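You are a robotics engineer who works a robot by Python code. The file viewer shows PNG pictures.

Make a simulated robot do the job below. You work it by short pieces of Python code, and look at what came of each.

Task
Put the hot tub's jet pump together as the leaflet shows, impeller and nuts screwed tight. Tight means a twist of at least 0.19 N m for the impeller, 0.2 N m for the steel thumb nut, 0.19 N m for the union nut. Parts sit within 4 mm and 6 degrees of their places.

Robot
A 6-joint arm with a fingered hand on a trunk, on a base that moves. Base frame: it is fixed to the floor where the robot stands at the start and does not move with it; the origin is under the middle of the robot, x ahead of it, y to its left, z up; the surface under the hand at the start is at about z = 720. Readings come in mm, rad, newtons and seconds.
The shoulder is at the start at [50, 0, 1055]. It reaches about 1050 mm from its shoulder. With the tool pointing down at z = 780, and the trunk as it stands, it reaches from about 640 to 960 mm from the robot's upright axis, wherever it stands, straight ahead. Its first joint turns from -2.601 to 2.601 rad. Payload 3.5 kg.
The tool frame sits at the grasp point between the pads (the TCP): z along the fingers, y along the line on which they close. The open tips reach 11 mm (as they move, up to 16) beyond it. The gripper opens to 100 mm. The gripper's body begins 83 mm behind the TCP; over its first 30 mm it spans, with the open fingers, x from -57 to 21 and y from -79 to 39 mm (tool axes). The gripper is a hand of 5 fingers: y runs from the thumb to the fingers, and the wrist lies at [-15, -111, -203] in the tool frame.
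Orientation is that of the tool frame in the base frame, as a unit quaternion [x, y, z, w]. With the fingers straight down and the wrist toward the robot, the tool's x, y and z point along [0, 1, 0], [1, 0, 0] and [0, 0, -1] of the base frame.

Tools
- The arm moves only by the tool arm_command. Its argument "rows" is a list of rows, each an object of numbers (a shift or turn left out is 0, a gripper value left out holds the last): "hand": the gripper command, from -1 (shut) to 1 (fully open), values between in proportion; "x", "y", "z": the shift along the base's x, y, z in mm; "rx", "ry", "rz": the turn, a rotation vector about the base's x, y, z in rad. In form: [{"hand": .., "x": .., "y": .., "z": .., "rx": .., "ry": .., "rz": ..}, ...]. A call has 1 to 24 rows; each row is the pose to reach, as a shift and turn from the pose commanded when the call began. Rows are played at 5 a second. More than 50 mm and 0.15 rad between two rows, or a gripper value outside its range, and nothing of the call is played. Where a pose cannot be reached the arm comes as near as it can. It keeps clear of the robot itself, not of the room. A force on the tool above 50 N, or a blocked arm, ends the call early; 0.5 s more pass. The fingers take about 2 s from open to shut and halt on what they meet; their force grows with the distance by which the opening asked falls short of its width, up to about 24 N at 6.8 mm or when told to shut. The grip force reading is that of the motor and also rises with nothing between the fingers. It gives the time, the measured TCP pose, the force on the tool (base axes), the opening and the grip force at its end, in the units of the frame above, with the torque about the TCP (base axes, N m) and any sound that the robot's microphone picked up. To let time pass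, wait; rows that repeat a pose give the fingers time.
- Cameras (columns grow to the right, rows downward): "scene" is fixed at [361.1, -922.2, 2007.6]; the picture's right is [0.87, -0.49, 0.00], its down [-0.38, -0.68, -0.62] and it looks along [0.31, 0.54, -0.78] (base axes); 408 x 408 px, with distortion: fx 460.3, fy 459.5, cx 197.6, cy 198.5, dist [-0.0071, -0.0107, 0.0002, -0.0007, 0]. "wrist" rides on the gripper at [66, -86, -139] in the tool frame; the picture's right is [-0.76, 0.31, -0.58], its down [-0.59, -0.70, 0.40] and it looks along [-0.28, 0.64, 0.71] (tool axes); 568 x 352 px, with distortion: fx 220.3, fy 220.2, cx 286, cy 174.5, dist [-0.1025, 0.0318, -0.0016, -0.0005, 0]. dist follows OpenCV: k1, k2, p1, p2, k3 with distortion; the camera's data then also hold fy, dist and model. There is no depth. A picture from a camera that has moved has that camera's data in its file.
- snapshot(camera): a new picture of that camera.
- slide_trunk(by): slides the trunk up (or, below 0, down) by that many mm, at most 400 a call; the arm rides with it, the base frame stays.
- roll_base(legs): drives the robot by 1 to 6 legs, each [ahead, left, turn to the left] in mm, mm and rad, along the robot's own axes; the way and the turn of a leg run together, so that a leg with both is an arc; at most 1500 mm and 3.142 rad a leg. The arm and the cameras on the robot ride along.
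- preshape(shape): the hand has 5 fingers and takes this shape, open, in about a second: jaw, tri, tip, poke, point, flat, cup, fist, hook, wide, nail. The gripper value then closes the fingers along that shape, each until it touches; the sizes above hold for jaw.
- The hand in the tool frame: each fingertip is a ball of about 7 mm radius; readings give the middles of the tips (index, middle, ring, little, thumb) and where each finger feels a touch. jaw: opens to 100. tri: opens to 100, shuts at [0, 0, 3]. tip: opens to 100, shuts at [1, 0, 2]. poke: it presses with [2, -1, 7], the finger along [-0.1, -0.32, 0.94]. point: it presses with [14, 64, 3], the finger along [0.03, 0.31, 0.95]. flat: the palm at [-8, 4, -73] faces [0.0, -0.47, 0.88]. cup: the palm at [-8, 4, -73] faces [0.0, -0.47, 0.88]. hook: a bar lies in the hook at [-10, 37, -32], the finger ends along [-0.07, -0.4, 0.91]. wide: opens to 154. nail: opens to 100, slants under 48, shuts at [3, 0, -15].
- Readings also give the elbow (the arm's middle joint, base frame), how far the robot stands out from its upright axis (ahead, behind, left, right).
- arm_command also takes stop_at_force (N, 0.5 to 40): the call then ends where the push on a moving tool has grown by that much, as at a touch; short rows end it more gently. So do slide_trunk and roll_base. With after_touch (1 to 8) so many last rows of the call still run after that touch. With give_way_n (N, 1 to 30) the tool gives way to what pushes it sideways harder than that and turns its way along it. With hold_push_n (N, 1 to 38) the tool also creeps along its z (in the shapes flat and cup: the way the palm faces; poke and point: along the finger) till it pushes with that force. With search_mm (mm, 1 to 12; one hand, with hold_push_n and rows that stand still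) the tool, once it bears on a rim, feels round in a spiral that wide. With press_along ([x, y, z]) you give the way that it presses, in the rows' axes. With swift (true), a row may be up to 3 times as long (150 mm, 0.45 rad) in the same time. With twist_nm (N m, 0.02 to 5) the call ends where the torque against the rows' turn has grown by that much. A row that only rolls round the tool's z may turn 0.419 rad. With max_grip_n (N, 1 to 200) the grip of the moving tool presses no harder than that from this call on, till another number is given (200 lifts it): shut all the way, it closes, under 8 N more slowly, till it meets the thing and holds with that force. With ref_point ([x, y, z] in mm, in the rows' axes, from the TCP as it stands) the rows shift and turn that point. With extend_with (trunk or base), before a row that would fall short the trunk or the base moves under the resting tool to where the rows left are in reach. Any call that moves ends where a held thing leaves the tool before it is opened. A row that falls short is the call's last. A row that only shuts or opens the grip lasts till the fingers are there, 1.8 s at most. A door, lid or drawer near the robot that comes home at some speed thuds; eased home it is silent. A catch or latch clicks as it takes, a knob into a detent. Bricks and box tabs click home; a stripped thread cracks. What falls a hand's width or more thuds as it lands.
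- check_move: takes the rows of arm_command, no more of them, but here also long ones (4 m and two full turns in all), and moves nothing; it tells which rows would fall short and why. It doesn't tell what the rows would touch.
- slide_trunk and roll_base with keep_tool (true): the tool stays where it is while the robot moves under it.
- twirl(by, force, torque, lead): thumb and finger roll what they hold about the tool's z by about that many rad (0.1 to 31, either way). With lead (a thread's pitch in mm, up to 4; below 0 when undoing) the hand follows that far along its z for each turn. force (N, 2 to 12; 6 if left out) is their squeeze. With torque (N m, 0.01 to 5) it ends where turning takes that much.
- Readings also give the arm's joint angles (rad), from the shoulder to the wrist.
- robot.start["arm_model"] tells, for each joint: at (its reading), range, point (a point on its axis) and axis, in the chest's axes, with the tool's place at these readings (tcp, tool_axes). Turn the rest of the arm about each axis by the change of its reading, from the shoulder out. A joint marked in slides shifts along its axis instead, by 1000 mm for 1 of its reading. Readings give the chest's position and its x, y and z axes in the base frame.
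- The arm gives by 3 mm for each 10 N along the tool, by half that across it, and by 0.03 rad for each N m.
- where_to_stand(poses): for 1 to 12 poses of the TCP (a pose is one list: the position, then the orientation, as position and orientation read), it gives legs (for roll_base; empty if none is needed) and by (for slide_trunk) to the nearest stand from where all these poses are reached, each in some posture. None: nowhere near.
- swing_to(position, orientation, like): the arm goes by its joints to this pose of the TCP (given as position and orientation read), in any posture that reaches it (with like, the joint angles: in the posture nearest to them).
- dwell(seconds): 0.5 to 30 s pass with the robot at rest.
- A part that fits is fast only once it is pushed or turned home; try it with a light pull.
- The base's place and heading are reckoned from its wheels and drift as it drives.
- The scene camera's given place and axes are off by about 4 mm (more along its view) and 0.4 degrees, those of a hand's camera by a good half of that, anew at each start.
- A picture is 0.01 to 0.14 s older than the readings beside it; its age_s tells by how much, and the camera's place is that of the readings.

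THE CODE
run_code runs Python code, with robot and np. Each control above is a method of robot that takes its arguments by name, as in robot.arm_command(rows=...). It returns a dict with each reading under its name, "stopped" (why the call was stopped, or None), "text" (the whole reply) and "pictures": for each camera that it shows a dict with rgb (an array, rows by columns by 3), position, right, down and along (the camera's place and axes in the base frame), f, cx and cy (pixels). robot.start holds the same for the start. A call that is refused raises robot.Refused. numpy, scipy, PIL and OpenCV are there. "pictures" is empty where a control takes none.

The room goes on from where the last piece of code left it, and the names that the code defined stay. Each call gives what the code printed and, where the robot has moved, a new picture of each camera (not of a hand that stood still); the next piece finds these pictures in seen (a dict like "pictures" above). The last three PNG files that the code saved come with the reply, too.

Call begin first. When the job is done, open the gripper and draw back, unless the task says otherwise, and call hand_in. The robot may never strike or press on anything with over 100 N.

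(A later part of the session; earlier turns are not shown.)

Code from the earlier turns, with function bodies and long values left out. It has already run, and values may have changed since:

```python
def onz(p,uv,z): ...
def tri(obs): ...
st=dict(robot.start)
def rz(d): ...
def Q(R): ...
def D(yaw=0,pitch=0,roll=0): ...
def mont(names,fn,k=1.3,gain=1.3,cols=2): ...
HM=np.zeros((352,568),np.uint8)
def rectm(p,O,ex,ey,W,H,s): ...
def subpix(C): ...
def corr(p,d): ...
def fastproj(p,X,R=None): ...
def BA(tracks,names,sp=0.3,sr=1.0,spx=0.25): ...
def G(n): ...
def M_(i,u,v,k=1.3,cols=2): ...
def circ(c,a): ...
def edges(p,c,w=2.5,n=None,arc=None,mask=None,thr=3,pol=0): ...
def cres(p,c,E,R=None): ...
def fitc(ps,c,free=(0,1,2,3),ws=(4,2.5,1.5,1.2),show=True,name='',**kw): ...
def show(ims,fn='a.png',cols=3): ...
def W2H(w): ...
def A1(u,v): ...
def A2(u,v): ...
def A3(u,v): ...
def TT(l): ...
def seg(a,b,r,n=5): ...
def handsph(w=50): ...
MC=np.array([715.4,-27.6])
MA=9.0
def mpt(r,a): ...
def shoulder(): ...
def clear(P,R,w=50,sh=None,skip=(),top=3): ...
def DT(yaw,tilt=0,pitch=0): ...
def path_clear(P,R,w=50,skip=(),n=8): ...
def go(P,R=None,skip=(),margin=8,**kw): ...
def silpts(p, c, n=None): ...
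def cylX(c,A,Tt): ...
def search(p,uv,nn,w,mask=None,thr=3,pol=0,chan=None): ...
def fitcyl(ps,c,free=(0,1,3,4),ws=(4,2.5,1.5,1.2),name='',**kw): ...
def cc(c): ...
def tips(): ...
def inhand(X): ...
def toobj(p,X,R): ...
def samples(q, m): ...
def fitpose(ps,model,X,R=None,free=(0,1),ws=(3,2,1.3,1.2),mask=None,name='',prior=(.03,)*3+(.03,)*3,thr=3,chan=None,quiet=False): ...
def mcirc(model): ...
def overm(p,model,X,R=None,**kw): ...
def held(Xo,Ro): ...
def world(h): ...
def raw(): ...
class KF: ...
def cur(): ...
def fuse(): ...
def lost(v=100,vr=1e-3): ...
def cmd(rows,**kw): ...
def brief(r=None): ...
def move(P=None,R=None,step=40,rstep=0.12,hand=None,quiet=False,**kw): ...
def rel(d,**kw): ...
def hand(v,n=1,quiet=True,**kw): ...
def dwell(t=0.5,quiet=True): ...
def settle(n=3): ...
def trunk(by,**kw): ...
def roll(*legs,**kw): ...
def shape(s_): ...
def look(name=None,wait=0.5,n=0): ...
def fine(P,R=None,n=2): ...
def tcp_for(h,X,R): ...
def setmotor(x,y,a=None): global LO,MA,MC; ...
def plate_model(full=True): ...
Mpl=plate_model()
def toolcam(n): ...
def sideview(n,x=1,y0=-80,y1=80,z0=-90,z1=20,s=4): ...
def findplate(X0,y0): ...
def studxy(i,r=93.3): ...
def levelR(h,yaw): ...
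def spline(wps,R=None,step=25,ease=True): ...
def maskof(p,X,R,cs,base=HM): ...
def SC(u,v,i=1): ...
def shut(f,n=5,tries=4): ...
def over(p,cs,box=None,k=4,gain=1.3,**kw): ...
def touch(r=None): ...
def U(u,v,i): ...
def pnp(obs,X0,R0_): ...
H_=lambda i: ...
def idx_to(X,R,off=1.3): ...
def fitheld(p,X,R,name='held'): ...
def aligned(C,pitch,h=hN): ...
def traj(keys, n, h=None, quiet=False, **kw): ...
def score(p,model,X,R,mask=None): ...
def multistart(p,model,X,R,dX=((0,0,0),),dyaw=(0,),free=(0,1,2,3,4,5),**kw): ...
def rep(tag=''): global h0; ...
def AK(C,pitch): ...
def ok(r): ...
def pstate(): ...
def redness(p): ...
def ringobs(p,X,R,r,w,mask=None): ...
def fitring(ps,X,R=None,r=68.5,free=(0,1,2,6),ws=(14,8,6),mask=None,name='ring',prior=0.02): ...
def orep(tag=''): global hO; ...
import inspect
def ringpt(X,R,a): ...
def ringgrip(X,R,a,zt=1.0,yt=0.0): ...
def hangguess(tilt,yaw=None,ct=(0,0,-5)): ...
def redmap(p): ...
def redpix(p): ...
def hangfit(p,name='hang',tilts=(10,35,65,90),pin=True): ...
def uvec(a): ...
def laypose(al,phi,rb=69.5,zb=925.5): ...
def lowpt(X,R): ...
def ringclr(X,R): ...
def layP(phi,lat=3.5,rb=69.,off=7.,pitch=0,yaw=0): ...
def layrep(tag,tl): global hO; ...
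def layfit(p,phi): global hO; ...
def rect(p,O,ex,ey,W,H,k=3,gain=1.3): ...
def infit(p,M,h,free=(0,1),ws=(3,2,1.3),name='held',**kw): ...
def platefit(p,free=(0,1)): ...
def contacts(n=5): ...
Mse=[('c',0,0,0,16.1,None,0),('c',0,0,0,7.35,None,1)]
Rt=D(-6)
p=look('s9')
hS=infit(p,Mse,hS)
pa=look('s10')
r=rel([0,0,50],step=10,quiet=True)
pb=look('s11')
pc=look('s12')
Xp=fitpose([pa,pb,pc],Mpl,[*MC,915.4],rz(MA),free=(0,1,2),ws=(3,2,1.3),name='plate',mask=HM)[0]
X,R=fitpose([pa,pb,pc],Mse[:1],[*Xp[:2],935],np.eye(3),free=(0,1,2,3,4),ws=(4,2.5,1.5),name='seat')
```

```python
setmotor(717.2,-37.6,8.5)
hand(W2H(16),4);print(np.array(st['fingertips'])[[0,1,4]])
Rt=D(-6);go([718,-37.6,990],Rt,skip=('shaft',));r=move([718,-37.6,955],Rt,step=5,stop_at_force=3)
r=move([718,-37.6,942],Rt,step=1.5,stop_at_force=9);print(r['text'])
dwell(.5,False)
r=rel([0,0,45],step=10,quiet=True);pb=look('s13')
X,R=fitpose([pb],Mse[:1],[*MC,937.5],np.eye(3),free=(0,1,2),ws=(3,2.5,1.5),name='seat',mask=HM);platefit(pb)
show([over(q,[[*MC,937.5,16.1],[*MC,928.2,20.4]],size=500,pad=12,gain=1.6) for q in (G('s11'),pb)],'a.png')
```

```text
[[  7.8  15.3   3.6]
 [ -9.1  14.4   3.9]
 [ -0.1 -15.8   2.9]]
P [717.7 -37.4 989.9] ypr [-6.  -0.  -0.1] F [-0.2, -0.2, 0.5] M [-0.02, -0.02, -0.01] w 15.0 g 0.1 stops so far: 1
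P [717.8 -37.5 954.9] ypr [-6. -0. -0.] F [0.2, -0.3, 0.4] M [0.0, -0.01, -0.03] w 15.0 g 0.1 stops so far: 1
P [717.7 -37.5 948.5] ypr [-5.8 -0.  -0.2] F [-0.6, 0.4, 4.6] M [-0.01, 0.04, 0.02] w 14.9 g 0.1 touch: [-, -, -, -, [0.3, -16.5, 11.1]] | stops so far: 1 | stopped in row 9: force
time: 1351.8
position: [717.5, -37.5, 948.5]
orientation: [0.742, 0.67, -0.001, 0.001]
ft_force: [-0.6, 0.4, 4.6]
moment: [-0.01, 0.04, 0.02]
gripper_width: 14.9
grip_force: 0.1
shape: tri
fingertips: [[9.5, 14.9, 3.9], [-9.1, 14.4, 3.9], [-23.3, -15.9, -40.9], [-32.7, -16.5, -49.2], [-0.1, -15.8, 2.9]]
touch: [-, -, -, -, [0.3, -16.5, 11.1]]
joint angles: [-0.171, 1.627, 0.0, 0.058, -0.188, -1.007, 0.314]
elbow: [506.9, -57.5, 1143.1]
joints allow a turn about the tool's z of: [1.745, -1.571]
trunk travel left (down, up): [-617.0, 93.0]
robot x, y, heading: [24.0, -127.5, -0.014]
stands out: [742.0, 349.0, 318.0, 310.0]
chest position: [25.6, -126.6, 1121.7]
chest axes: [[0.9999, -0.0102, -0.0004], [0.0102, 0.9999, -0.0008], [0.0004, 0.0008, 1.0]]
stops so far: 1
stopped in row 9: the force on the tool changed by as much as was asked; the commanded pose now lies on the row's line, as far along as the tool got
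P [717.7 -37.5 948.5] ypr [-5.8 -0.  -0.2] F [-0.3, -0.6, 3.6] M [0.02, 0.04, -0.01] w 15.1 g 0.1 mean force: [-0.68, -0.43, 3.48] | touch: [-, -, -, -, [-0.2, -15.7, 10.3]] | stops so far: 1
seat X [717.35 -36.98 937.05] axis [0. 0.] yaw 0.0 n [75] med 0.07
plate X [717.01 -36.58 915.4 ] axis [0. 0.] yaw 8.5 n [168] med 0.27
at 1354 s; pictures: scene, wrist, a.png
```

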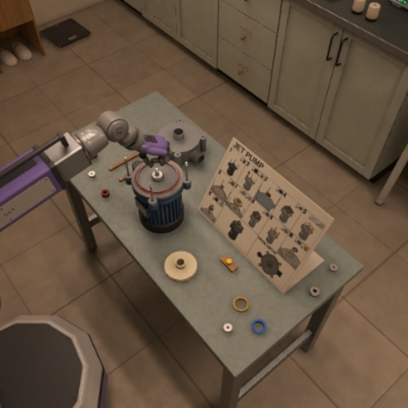

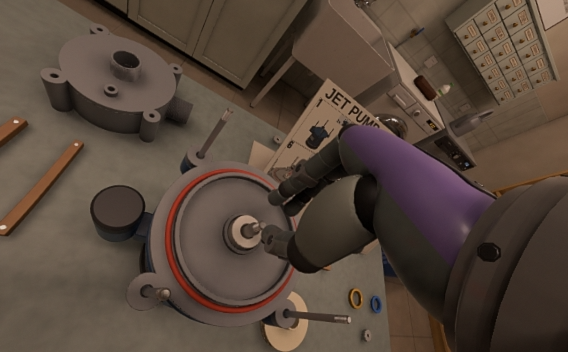

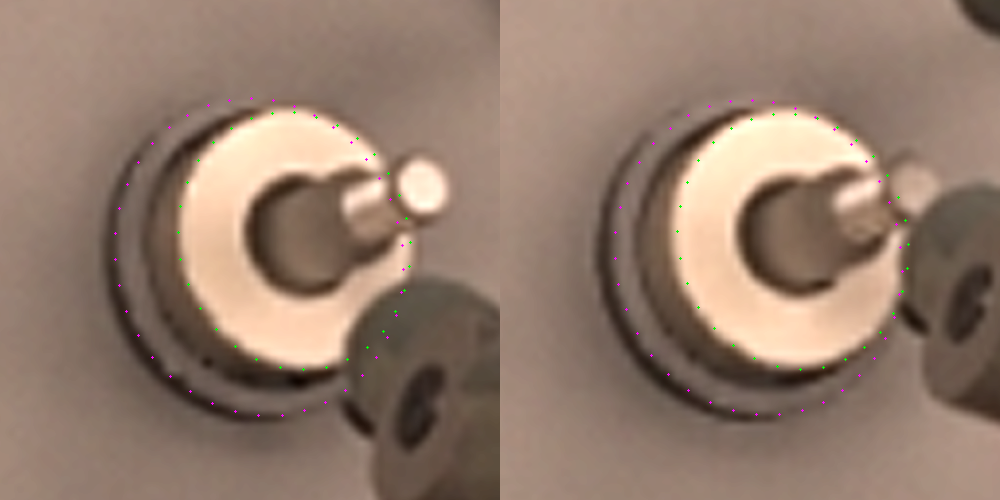

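```python
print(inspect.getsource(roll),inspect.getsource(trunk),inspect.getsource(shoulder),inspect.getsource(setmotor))
hand(W2H(50),2)
go([718,-37.6,1040],Rt,skip=('shaft',));go([700,-300,1040],D(-35))
p=look('n1');s=robot.snapshot(camera='scene')['pictures']['scene']
show([over(s,[[160,-330,0,350],[160,-330,250,350]],box=(0,0,408,408),k=2)],'a.png')
show([over(p,[[995,-537,738,15],[1102,-499,730,14],[774,-460,727,23]],box=(0,0,568,352),k=2)],'b.png')
```

```text
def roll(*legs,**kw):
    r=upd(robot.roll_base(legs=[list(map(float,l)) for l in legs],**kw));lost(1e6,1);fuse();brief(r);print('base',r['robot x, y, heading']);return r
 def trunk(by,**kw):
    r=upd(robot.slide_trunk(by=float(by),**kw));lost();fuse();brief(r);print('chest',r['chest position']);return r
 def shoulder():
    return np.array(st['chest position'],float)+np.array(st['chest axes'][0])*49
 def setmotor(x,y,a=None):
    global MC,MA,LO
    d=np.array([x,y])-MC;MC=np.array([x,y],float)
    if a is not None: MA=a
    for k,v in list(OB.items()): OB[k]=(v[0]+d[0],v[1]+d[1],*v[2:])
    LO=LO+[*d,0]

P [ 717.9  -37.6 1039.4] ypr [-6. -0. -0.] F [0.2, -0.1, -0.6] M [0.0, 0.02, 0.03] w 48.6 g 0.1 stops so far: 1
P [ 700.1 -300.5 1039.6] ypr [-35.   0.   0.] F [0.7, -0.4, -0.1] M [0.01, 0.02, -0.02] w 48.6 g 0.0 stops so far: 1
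at 1360 s; pictures: scene, wrist, a.png, b.png
```

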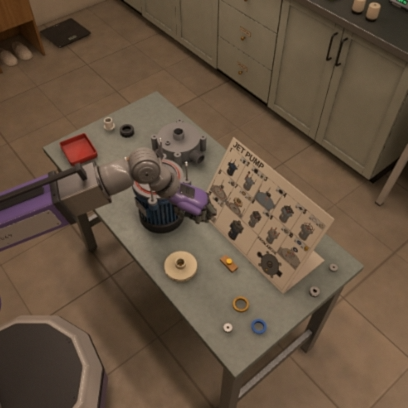

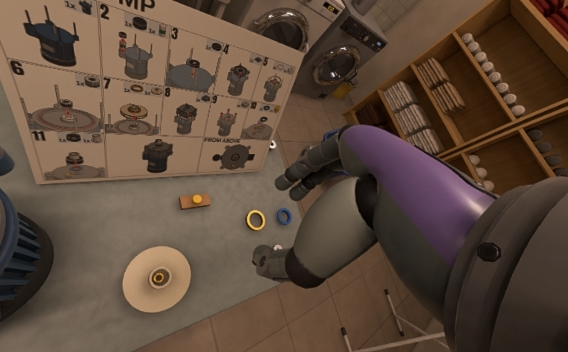

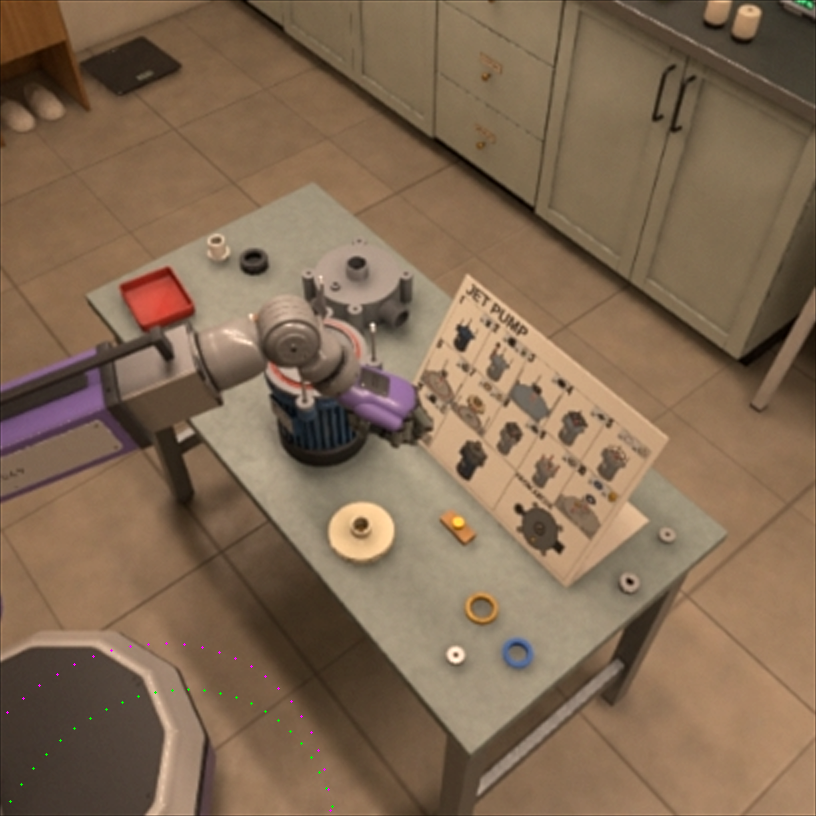

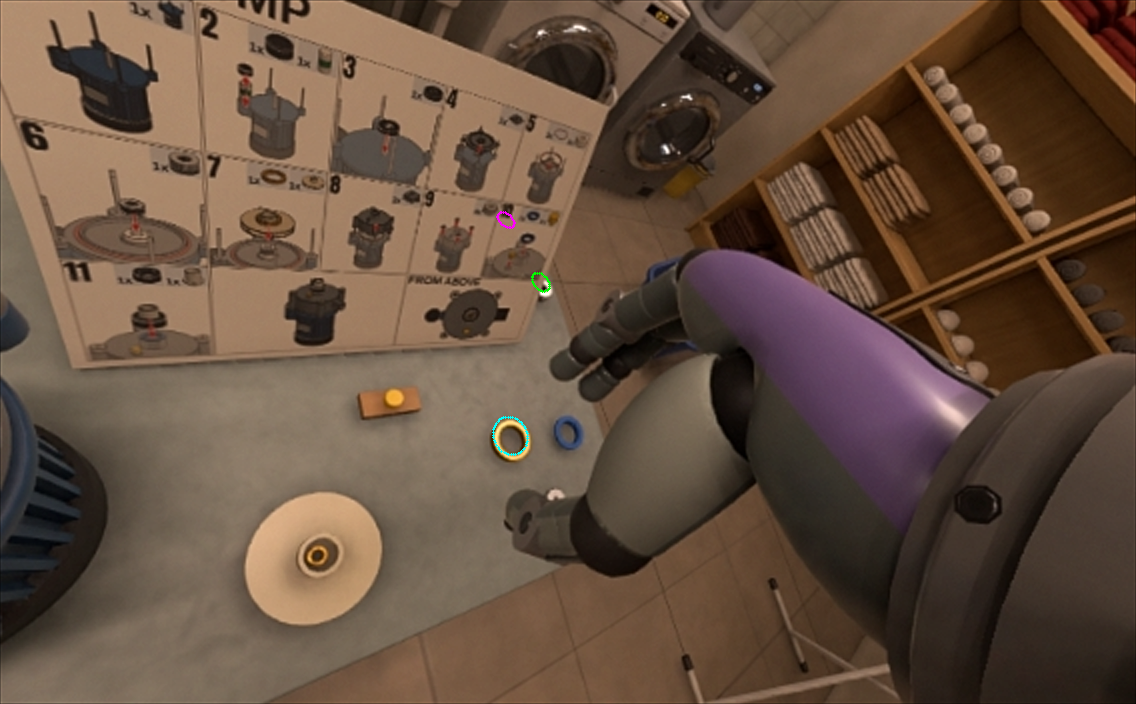

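```python
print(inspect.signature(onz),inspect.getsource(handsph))
for uv in ((344,328),(386,290),(402,334),(352,351)): print(uv,onz(p,uv,10))
for b in ((180,-330),(200,-400),(220,-450)):
    sh=np.array([b[0]+49,b[1],1050.])
    for yw in (-10,0,10): print(b,yw,clear([993,-540,740],D(yw),45,sh=sh),clear([1100,-501,735],D(yw),45,sh=sh))
```

```text
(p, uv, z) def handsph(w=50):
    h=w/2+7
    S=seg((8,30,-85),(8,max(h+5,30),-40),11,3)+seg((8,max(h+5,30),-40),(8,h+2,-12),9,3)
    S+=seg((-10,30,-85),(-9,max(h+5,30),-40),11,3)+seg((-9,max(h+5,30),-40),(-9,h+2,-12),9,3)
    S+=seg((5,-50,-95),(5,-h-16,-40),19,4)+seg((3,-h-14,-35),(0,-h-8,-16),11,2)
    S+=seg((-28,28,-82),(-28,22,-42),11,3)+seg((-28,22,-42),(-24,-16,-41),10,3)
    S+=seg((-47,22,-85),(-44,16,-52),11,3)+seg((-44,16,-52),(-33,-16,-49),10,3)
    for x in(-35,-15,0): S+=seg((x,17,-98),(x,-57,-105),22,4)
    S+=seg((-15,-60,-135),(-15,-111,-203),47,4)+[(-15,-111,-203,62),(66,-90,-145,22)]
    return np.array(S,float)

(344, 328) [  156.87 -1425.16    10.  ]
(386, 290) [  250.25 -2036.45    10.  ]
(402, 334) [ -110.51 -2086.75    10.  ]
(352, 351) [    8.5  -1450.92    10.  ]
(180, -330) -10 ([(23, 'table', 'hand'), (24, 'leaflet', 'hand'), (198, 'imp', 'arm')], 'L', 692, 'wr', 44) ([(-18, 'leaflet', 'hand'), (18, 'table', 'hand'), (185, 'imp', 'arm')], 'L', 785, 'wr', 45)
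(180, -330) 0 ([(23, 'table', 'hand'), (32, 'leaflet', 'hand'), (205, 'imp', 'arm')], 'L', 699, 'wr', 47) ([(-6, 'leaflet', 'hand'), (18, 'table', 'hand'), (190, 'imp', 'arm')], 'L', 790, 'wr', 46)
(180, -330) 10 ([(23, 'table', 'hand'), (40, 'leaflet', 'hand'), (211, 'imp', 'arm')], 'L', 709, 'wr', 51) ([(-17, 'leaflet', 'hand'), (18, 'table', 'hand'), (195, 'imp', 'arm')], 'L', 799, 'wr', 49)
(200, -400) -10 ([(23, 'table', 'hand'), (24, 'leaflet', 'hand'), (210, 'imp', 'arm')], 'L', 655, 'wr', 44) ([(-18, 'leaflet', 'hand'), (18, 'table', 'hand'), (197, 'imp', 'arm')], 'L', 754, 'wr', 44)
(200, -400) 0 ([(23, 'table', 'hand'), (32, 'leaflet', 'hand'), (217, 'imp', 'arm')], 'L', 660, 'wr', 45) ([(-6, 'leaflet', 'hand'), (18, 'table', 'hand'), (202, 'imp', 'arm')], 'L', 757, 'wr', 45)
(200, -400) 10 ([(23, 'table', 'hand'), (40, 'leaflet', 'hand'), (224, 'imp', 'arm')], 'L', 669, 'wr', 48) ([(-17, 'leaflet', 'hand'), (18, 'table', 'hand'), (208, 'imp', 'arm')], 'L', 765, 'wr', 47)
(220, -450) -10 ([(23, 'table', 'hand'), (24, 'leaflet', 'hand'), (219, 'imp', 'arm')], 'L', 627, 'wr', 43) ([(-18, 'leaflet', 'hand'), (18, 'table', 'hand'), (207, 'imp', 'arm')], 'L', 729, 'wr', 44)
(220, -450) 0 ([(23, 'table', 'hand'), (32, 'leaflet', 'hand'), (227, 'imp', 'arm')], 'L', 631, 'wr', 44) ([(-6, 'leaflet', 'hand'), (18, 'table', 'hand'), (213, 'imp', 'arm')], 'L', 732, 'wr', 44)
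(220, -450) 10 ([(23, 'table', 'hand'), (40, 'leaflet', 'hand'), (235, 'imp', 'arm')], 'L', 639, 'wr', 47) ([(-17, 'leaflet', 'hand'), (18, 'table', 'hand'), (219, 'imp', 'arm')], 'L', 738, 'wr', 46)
at 1360 s; pictures: none, as the robot has not moved
```

```python
go([680,-290,1050],D(0))
r=roll((178,-273,0));dwell(1)
print(cur()[0])
go([900,-570,900],D(5));settle(2)
pa=look('n2')
go([965,-560,830],D(5));pb=look('n3')
show([over(q,[[993,-541,738,15]],size=600,pad=25) for q in (pa,pb)],'a.png')
```

```text
P [ 679.9 -290.2 1050.1] ypr [-0.  -0.1  0. ] F [-0.6, -0.2, -0.4] M [0.0, 0.0, 0.01] w 48.6 g 0.1 stops so far: 1
P [ 854.1 -570.2 1050. ] ypr [-1.  -0.1  0.1] F [0.2, -0.9, 0.4] M [-0.01, 0.0, 0.01] w 48.6 g 0.1 stops so far: 1
base [201.4, -402.0, -0.018]
[ 854.2  -570.35 1049.9 ]
P [ 900.1 -570.2  899.4] ypr [5.  0.1 0. ] F [-0.7, 1.1, 0.0] M [0.0, 0.01, 0.03] w 48.6 g 0.0 stops so far: 1
P [ 964.5 -560.3  830.3] ypr [5. 0. 0.] F [-0.2, 0.6, 0.9] M [0.0, 0.02, -0.02] w 48.6 g 0.0 stops so far: 1
at 1370 s; pictures: scene, wrist, a.png
```

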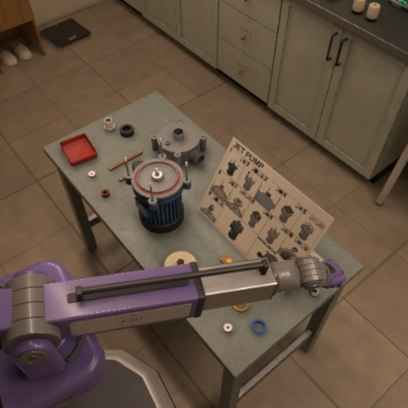

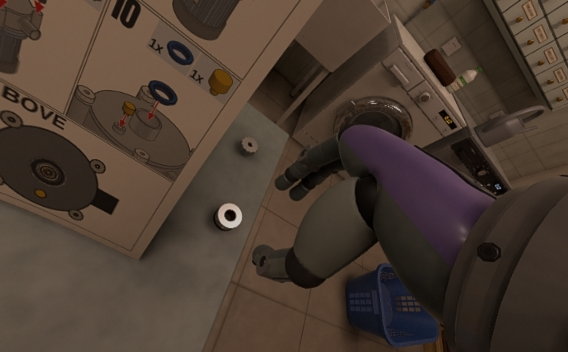

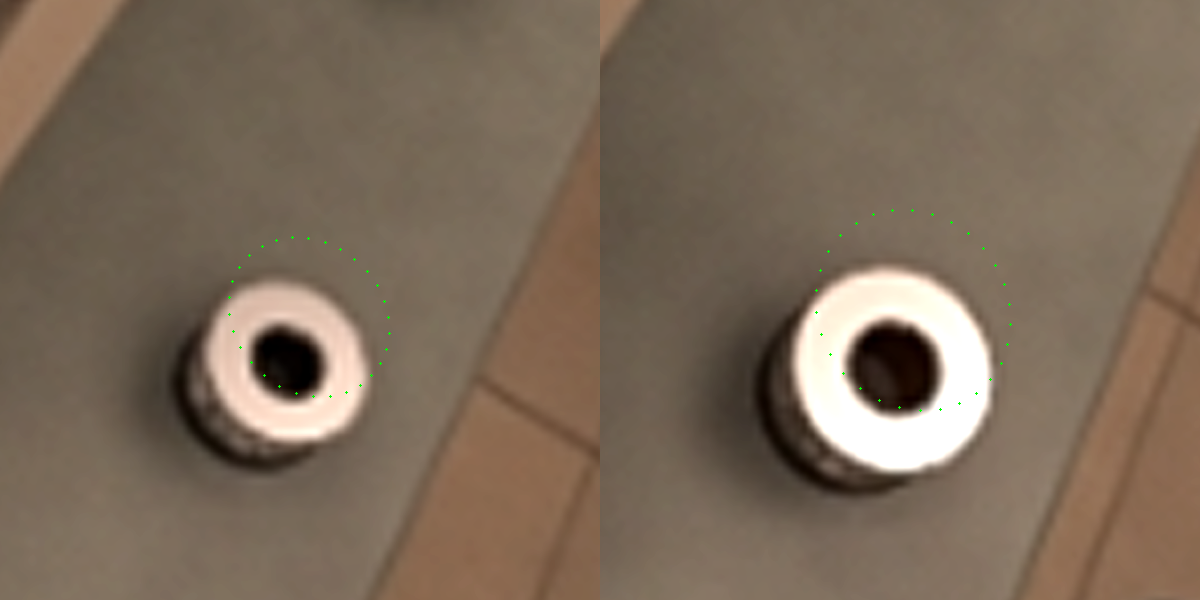

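```python
Msp=[('c',0,0,0,15.3,None,-1),('c',0,0,0,7.3,None,1)]
X0=tri([pa,pb],[(p_['rgb'].shape[1]*0+u_,v_) for p_,(u_,v_) in zip((pa,pb),(fastproj(pa,np.array([984,-541,738.])),fastproj(pb,np.array([984,-541,738.]))))]) if False else np.array([984,-541,738.])
Xs,_=fitpose([pa,pb],Msp,X0,np.eye(3),free=(0,1,2),ws=(6,4,2.5,1.5))
go([945,-555,790],D(12));pc=look('n4')
go([Xs[0],Xs[1],785],D(5));pd=look('n5')
ps=[pa,pb,pc,pd]
Xs,_=fitpose(ps,Msp,Xs,np.eye(3),free=(0,1,2),ws=(4,2.5,1.5))
c1=fitc(ps,[*Xs,15.3]);c2=fitc(ps,[*Xs,7.3])
show([over(q,[[*Xs,15.3],[*Xs,7.3],[*Xs[:2],719.7,15.3]],size=650,pad=15,gain=1.6) for q in (pc,pd)],'a.png')
```

```text
X [ 988.25 -544.96  728.46] axis [0. 0.] yaw 0.0 n [66, 87] med 0.17
P [ 944.7 -554.8  789.8] ypr [12. -0.  0.] F [-1.1, -0.1, 0.7] M [-0.01, 0.02, 0.02] w 48.6 g 0.1 stops so far: 1
P [ 988.2 -545.   784.8] ypr [ 5. -0. -0.] F [0.3, -0.4, 0.1] M [-0.05, 0.05, 0.0] w 48.6 g 0.0 stops so far: 1
 X [ 984.78 -544.    734.62] axis [0. 0.] yaw 0.0 n [66, 90, 98, 109] med 0.44
 [ 982.4  -543.05  738.84   14.44] n [36, 50, 51, 61] med 0.26
 [ 982.37 -543.05  738.77    6.84] n [17, 24, 24, 29] med 0.28
at 1373 s; pictures: scene, wrist, a.png
```

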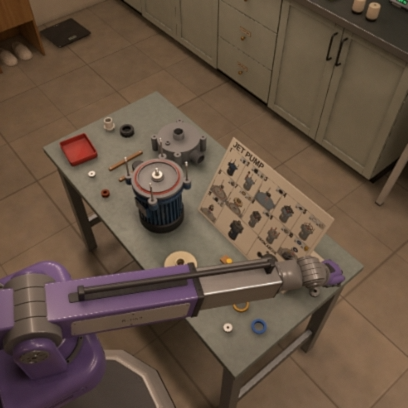

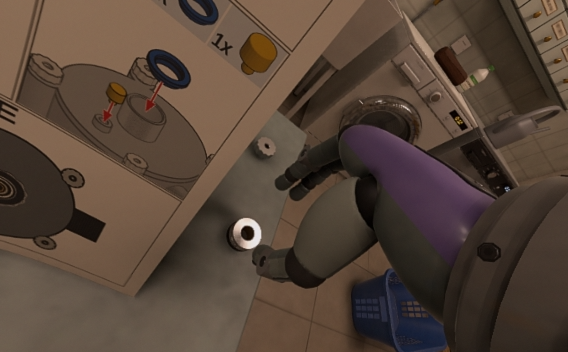

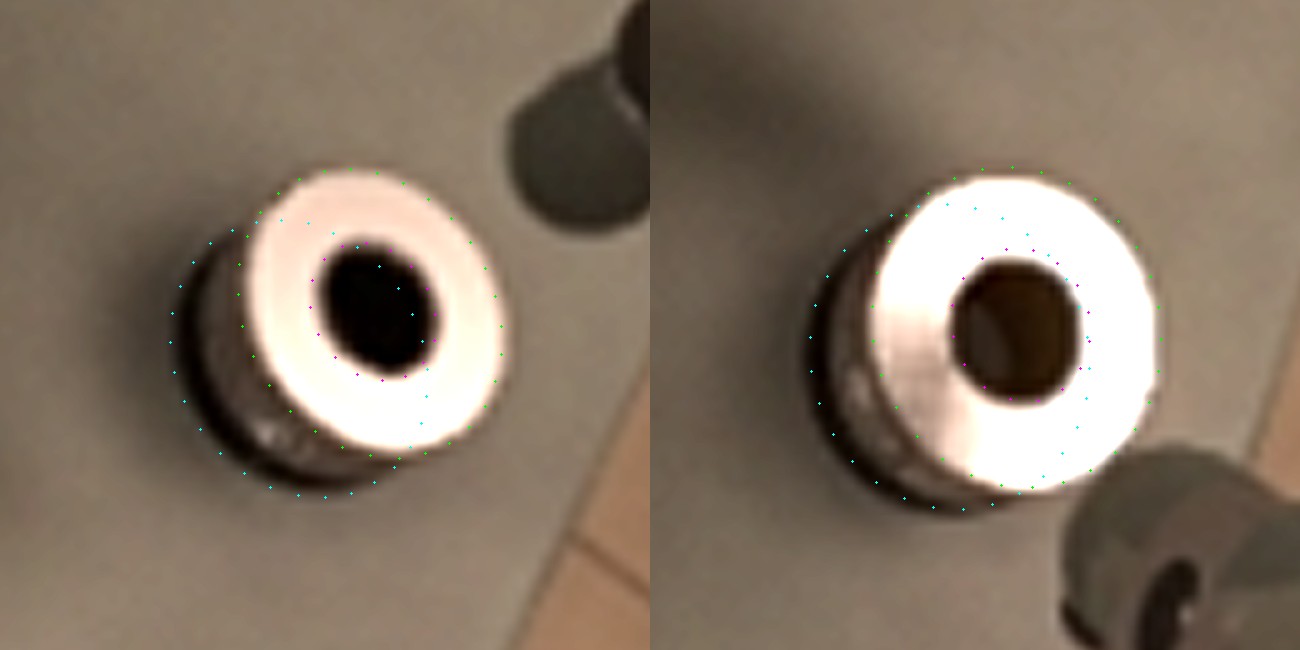

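```python
Msp=[('c',0,0,0,14.5,None,-1),('c',0,0,0,6.85,None,1)]
Xs=np.array([982.5,-543.1,738.5])
hand(W2H(41),2)
r=move([983.0,-543.1,752],D(5),quiet=True);r=move([983.0,-543.1,733.7],step=5,stop_at_force=4)
r=shut(7);print(np.array(st['fingertips'])[[0,1,4]])
r=rel([0,0,12],step=4)
p=look('n6');cxy=contacts(4)
F_=np.diag([1,-1,-1.]);hP=(np.array([*cxy,-4.8]),F_);hP=infit(p,Msp,hP,ws=(5,3,2,1.3));h2=infit(p,Msp,hP,free=(0,1,2,3,4))
show([overm(p,Msp+[('c',0,0,-18.5,14.5,None,0)],*world(hP),size=700,pad=15,gain=1.6)],'b.png')
```

```text
P [ 983.1 -543.   733.9] ypr [ 5. -0. -0.] F [-0.6, -0.2, 0.5] M [0.01, 0.0, -0.01] w 40.1 g 0.1 stops so far: 1
P [ 983.2 -542.9  734.1] ypr [ 5.  -0.1 -0. ] F [0.2, -0.3, 0.1] M [0.04, -0.02, -0.01] w 22.0 g 7.0 mean force: [0.24, -0.06, 0.14] | touch: [[6.0, 13.0, 4.0], [-7.1, 11.7, 3.7], -, -, [1.2, -14.9, 2.9]] | stops so far: 1
[[  8.3  18.3   4.2]
 [ -9.2  17.    4.3]
 [  0.  -20.    3.2]]
P [ 983.3 -542.9  746.1] ypr [ 5.  -0.1 -0. ] F [-0.7, -0.5, -0.1] M [0.01, 0.0, 0.02] w 22.6 g 7.3 touch: [[5.9, 13.2, 3.7], [-7.0, 12.3, 4.7], -, -, [1.1, -14.9, 3.1]] | stops so far: 1
contacts [[6.4, 13.0, 4.0], [-6.8, 12.2, 4.4], [1.2, -15.3, 3.2]] centre [ 0.63 -0.58] r 14.73
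held [ 0.93 -1.55 -4.8 ] axis [0. 0.]
held [-0.94  1.38 -0.19] axis [-2.5 -3. ]
at 1383 s; pictures: scene, wrist, b.png
```

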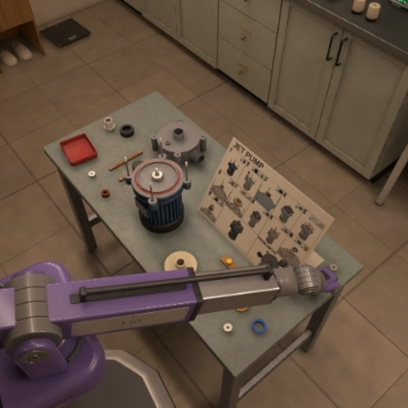

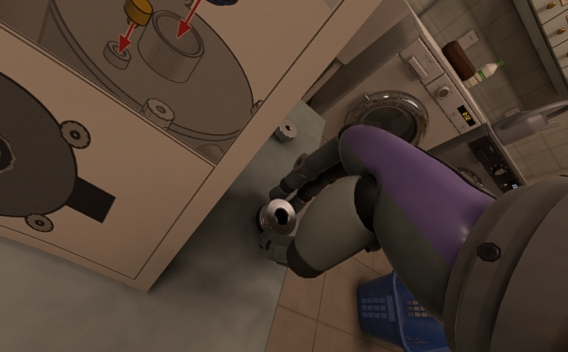

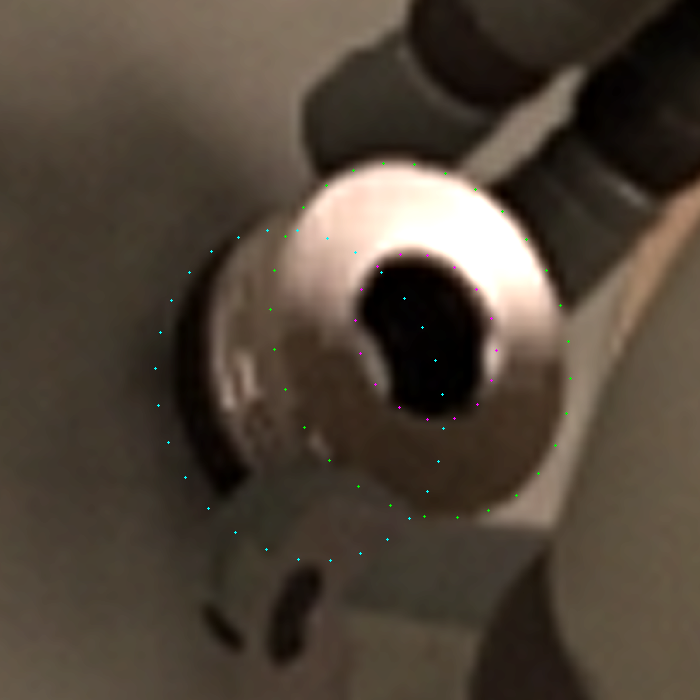

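```python
hP=(np.array([.3,-.4,-2.7]),F_)
print(path_clear([940,-555,860],D(5),25),path_clear([880,-530,1040],D(0),25))
r=spline([[978,-548,790],[930,-550,880],[860,-520,1040]],D(0),step=20)
assert not r['stopped']
r=roll((-180,272,0));dwell(1)
print(touch(),cur()[0])
r=spline([[719,-37,1035]],D(-6),step=18);settle(2)
p=look('n7');Xp=fitpose(p,Mpl,[*MC,915.4],rz(MA),free=(0,1),ws=(8,5,3,2,1.3),name='plate',mask=HM)[0]
show([overm(p,Mpl,Xp,rz(MA),size=800)],'a.png')
```

```text
(42, 'leaflet', 'hand', np.float64(0.12)) (42, 'leaflet', 'hand', np.float64(0.25))
P [ 860.2 -520.  1039.9] ypr [-0.   0.  -0.1] F [-0.2, 0.5, -0.7] M [0.02, 0.0, 0.01] w 22.3 g 7.0 touch: [[7.0, 14.4, 4.3], [-5.8, 11.7, 4.7], -, -, [2.1, -14.7, 3.1]] | stops so far: 1
P [ 686.2 -246.2 1040.7] ypr [-0.   0.2 -0.2] F [0.0, 0.4, 0.9] M [0.01, 0.03, 0.01] w 22.3 g 7.0 touch: [[7.7, 13.1, 4.1], [-6.9, 12.1, 3.7], -, -, [0.6, -14.5, 2.3]] | stops so far: 1
base [26.9, -128.1, -0.02]
[[6.9, 13.2, 4.2], [-5.7, 12.2, 4.0], -, -, [0.6, -14.9, 3.2]] [ 686.3 -246.4 1040.7]
P [ 719.2  -36.2 1035.4] ypr [-5.9 -0.  -0.1] F [0.9, 0.5, 0.2] M [0.01, -0.01, 0.03] w 22.3 g 6.8 touch: [[7.2, 13.5, 3.6], [-7.0, 12.0, 3.8], -, -, [0.8, -15.5, 2.9]] | stops so far: 1
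plate X [718.34 -39.99 915.4 ] axis [0. 0.] yaw 8.5 n [144] med 0.16
at 1397 s; pictures: scene, wrist, a.png
```

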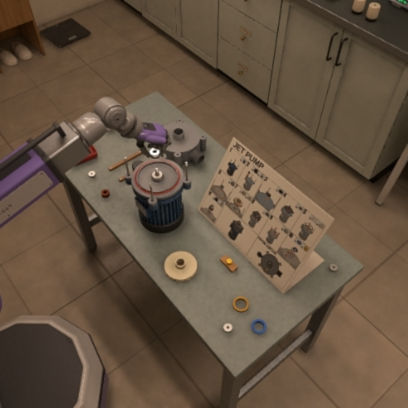

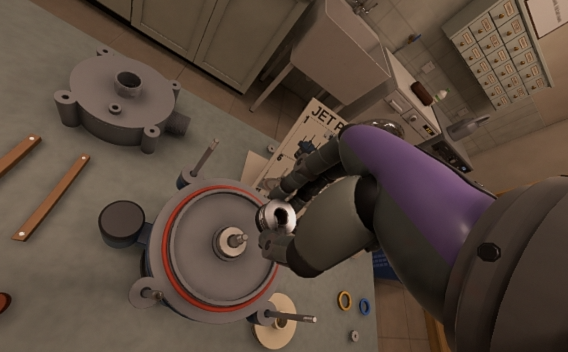

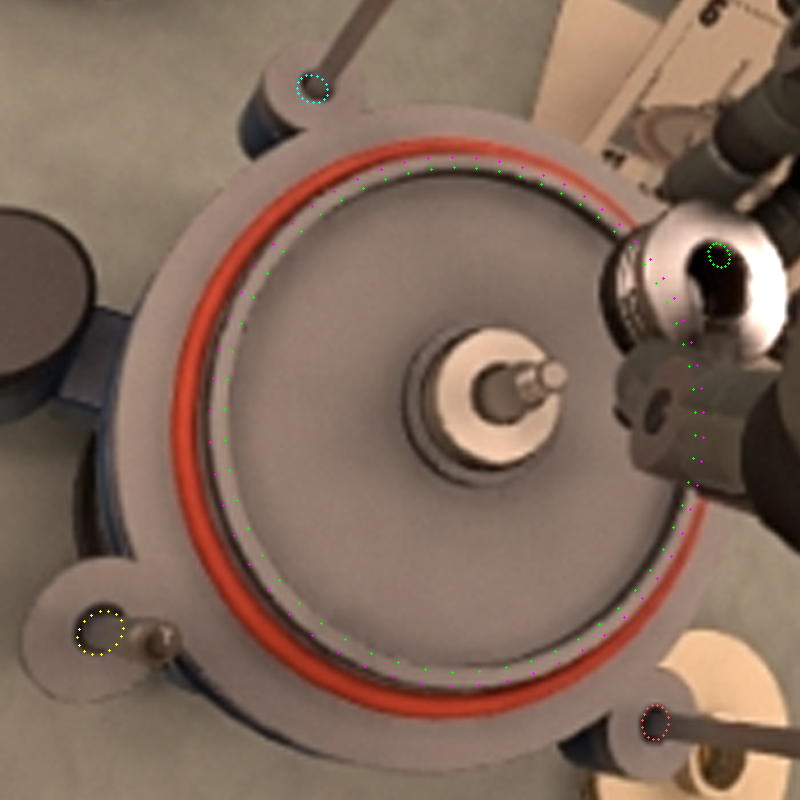

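```python
setmotor(*Xp[:2]);Rt=D(-6)
Mpl2=Mpl+[('c',0,0,22.0,16.1,None,-1)]
def platefit(p,free=(0,1),M=None):
    return fitpose(p,M or Mpl,[*MC,915.4],rz(MA),free=free,ws=(3,2,1.3),name='plate',mask=HM)[0]
go(tcp_for(hP,[*MC,990],Rt),Rt,skip=('shaft',),step=12)
p=look('n8');cxy=contacts(4)
Msp2=[('c',0,0,0,14.5,None,0),('c',0,0,-16,14.5,(95,175),1)]
hP=infit(p,Msp2,hP);h2=infit(p,Msp2,hP,free=(0,1,3,4));Xp=platefit(p);print(world(hP)[0])
show([overm(p,Msp2+Msp,*world(hP),size=700,pad=15,gain=1.6)],'a.png')
```

```text
P [718.6 -40.3 987.3] ypr [-6. -0.  0.] F [-0.6, 0.1, -0.3] M [0.01, 0.03, 0.0] w 22.5 g 7.1 touch: [[7.3, 13.4, 4.2], [-6.0, 11.9, 3.6], -, -, [1.0, -14.6, 3.5]] | stops so far: 1
contacts [[7.0, 12.8, 3.8], [-6.1, 12.2, 3.9], [1.1, -14.9, 3.0]] centre [ 1.03 -0.39] r 14.48
held [ 0.1  -0.23 -2.7 ] axis [0. 0.]
held [ 0.21 -0.31 -2.7 ] axis [ 1.3 -1. ]
plate X [718.34 -40.72 915.4 ] axis [0. 0.] yaw 8.5 n [130] med 0.25
[718.17 -39.99 989.98]
at 1400 s; pictures: scene, wrist, a.png
```

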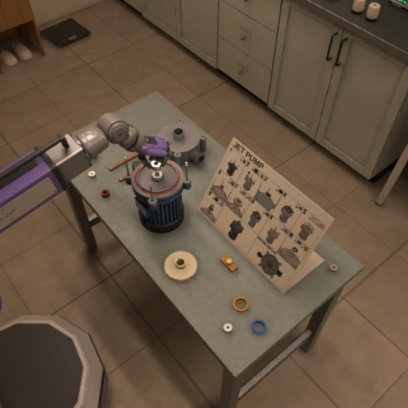

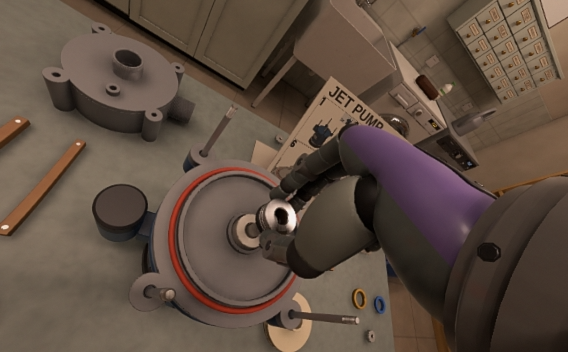

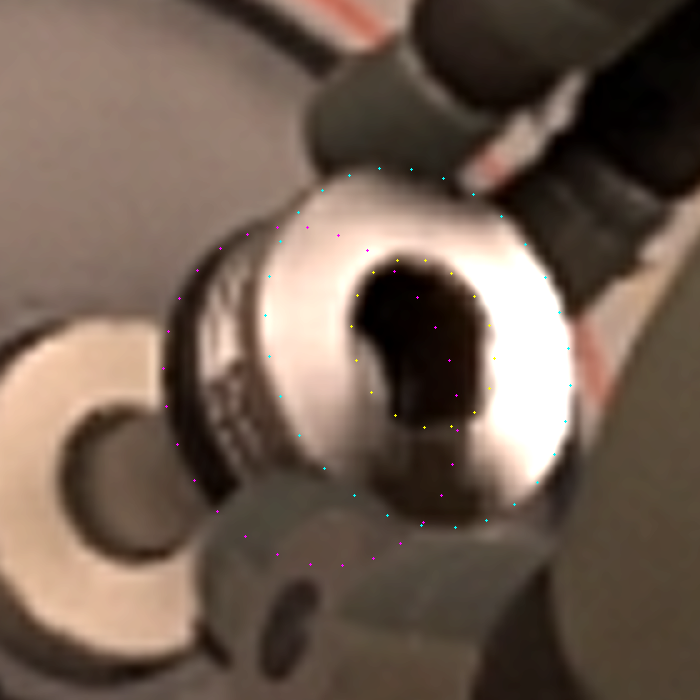

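```python
hP=(np.array([.4,-.3,-2.7]),F_)
r=move(tcp_for(hP,[718.3,-40.5,984],Rt),Rt,quiet=True)
r=move(tcp_for(hP,[718.3,-40.5,950],Rt),Rt,step=2.5,stop_at_force=3)
dwell(.5,False)
p=look('n9');hP=infit(p,Msp2,hP);Xp=platefit(p);print(world(hP)[0])
show([overm(p,Msp2+Msp,*world(hP),size=700,pad=15,gain=1.6)],'a.png')
```

```text
P [718.1 -40.9 951.7] ypr [-6.2 -0.1  0.1] F [-0.9, 1.1, -0.2] M [-0.03, 0.0, -0.01] w 23.1 g 7.4 touch: [[7.2, 13.0, 3.7], [-6.0, 12.4, 4.0], -, -, [0.6, -15.0, 2.1]] | stops so far: 1 | stopped in row 13: force
P [718.1 -40.9 951.7] ypr [-6.2 -0.1  0.1] F [0.2, -0.1, 1.8] M [0.0, 0.02, 0.02] w 23.1 g 6.9 mean force: [-0.06, -0.15, 0.63] | touch: [[6.7, 12.1, 3.4], [-5.7, 11.7, 4.3], -, -, [0.8, -14.8, 3.1]] | stops so far: 1
held [ 0.27 -0.07 -2.7 ] axis [0. 0.]
plate X [717.95 -39.74 915.4 ] axis [0. 0.] yaw 8.5 n [126] med 0.18
[717.79 -40.69 954.41]
at 1405 s; pictures: scene, wrist, a.png
```

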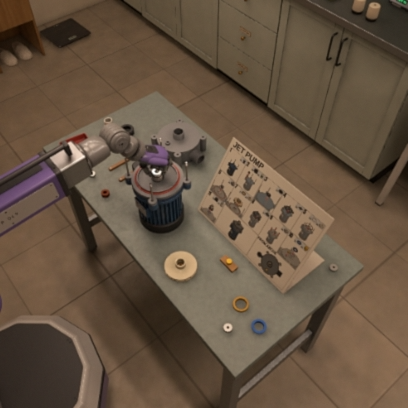

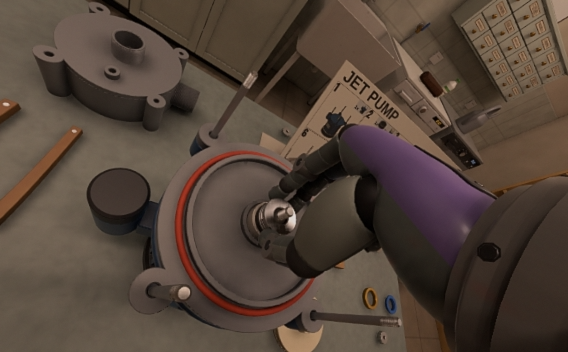

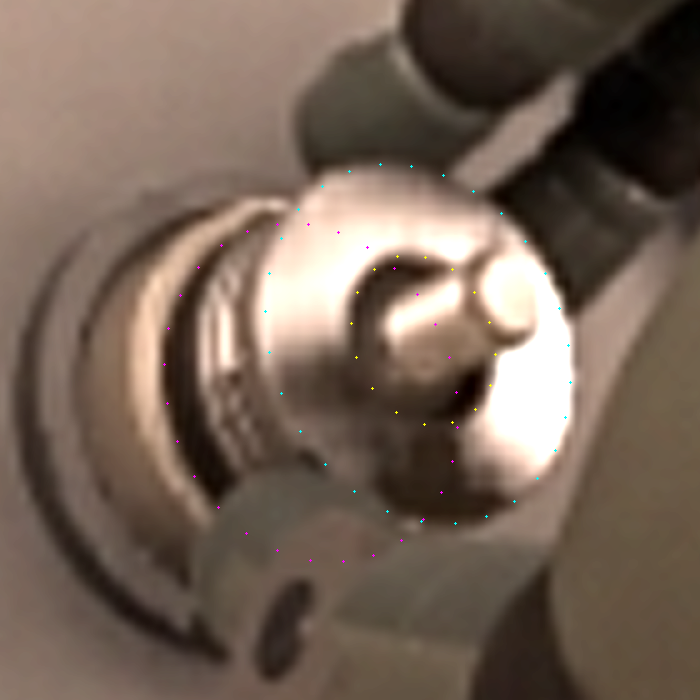

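```python
r=hand(W2H(40),4,quiet=False,max_grip_n=200)
pa=look('n10');r=rel([0,0,45],step=10,quiet=True);pb=look('n11')
go([735,-68,1030],D(-25),skip=('shaft',));pc=look('n12')
Xp=fitpose([pa,pb,pc],Mpl,[*MC,915.4],rz(MA),free=(0,1,2),ws=(3,2,1.3),name='plate',mask=HM)[0]
X,R=fitpose([pa,pb,pc],Msp2[:1],[*Xp[:2],954],np.eye(3),free=(0,1,2,3,4),ws=(4,2.5,1.5),name='seal')
show([over(q,[[*X,14.5],[*Xp[:2],937.4,16.1]],size=500,pad=12,gain=1.6) for q in (pa,pb,pc)],'a.png')
setmotor(*Xp[:2])
go([720,-270,1030],D(-25));hand(W2H(60),2)
go([690,-290,880],D(-20));qa=look('i1')
go([680,-262,810],D(-15));qb=look('i2')
show([over(q,[[676,-257,739,51],[676,-257,747,17]],size=750,pad=12) for q in (qa,qb)],'b.png')
```

```text
P [717.6 -40.9 951.6] ypr [-6.2 -0.1  0.1] F [1.0, 0.5, 0.5] M [-0.02, 0.0, -0.03] w 39.1 g 0.0 mean force: [-0.04, -0.13, 0.41] | stops so far: 1
P [ 735.2  -67.9 1030.5] ypr [-25.   0.  -0.] F [0.0, 0.7, 0.9] M [0.01, 0.0, -0.03] w 39.1 g 0.0 stops so far: 1
plate X [717.16 -40.16 915.97] axis [0. 0.] yaw 8.5 n [122, 139, 181] med 0.27
seal X [717.08 -40.6  954.19] axis [-2.4  2.8] yaw 0.06 n [87, 60, 57] med 0.27
P [ 720.  -270.2 1030. ] ypr [-25.    0.1   0. ] F [0.3, 0.2, 0.6] M [0.01, 0.03, -0.01] w 39.1 g 0.1 stops so far: 1
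P [ 690.1 -290.   880. ] ypr [-20.   0.  -0.] F [0.5, -0.3, -0.7] M [0.01, 0.0, -0.02] w 59.9 g 0.0 stops so far: 1
P [ 680.  -261.9  809.6] ypr [-15.   -0.   -0.1] F [0.0, -0.4, 0.1] M [-0.02, 0.0, 0.0] w 59.9 g 0.1 stops so far: 1
at 1417 s; pictures: scene, wrist, a.png, b.png
```

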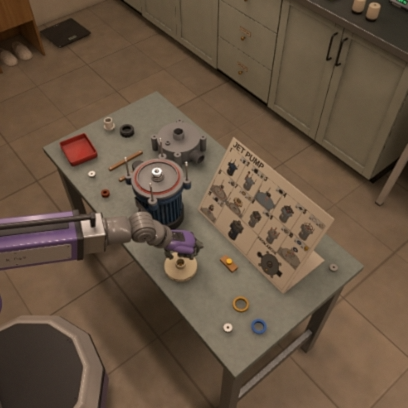

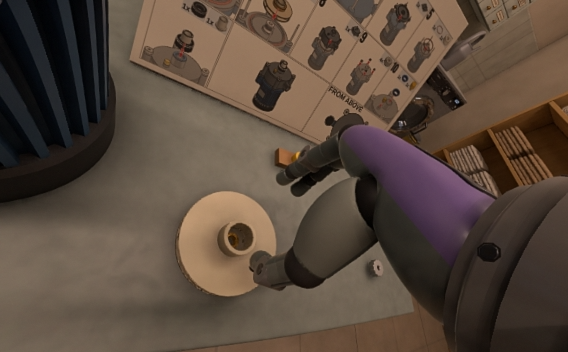

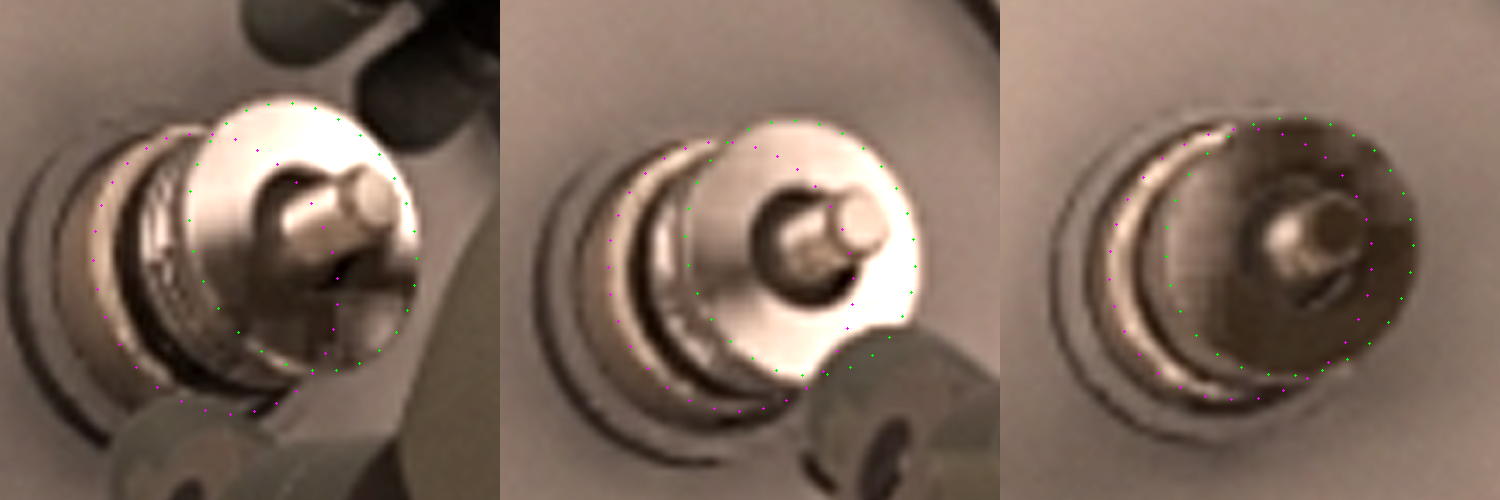

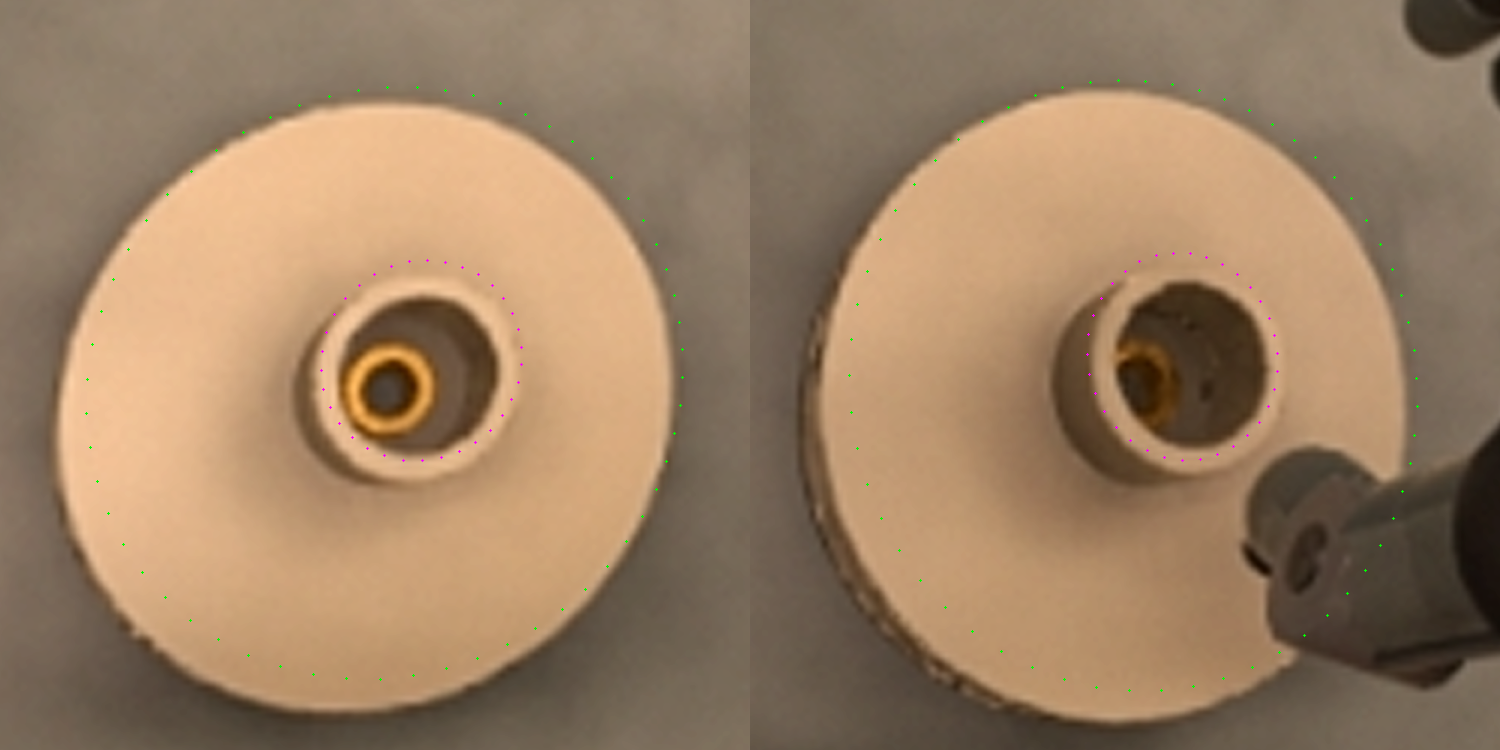

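```python
go([640,-300,800],D(10));qc=look('i3')
qs=[qa,qb,qc]
cd=fitc(qs,[673,-255,737,52],ws=(7,4,2.5,1.5),name='disc',pol=-1)
cn=fitc(qs,[*cd[:2],750,13.8],ws=(5,3,2,1.3),name='neck in',pol=1)
co=fitc(qs,[*cn[:3],17.4],ws=(1.5,1.3),name='neck out')
cb=fitc(qs[:1],[*cd[:2],728,8],ws=(3,2,1.3),name='brass',free=(2,3),pol=-1)
ch=fitc(qs[:1],[*cb[:3],4.8],ws=(1.5,1.3),name='hole',free=(2,3),pol=1)
show([over(q,[cd,cn,co,[*cd[:2],719.7,cd[3]],ch],size=750,pad=12) for q in (qa,qc)],'b.png')
```

```text
P [ 640.2 -300.   800. ] ypr [10. -0. -0.] F [0.7, -0.7, 0.3] M [0.0, -0.04, 0.0] w 59.9 g 0.1 stops so far: 1
disc [ 671.86 -254.83  737.91   51.74] n [140, 126, 140] med 0.19
neck in [ 671.82 -254.87  755.99   12.99] n [50, 55, 49] med 0.14
neck out [ 671.72 -254.8   755.61   16.46] n [64, 55, 47] med 0.18
brass [ 671.86 -254.83  734.9     7.35] n [26] med 0.08
hole [ 671.86 -254.83  734.11    5.09] n [18] med 0.05
at 1420 s; pictures: scene, wrist, b.png
```

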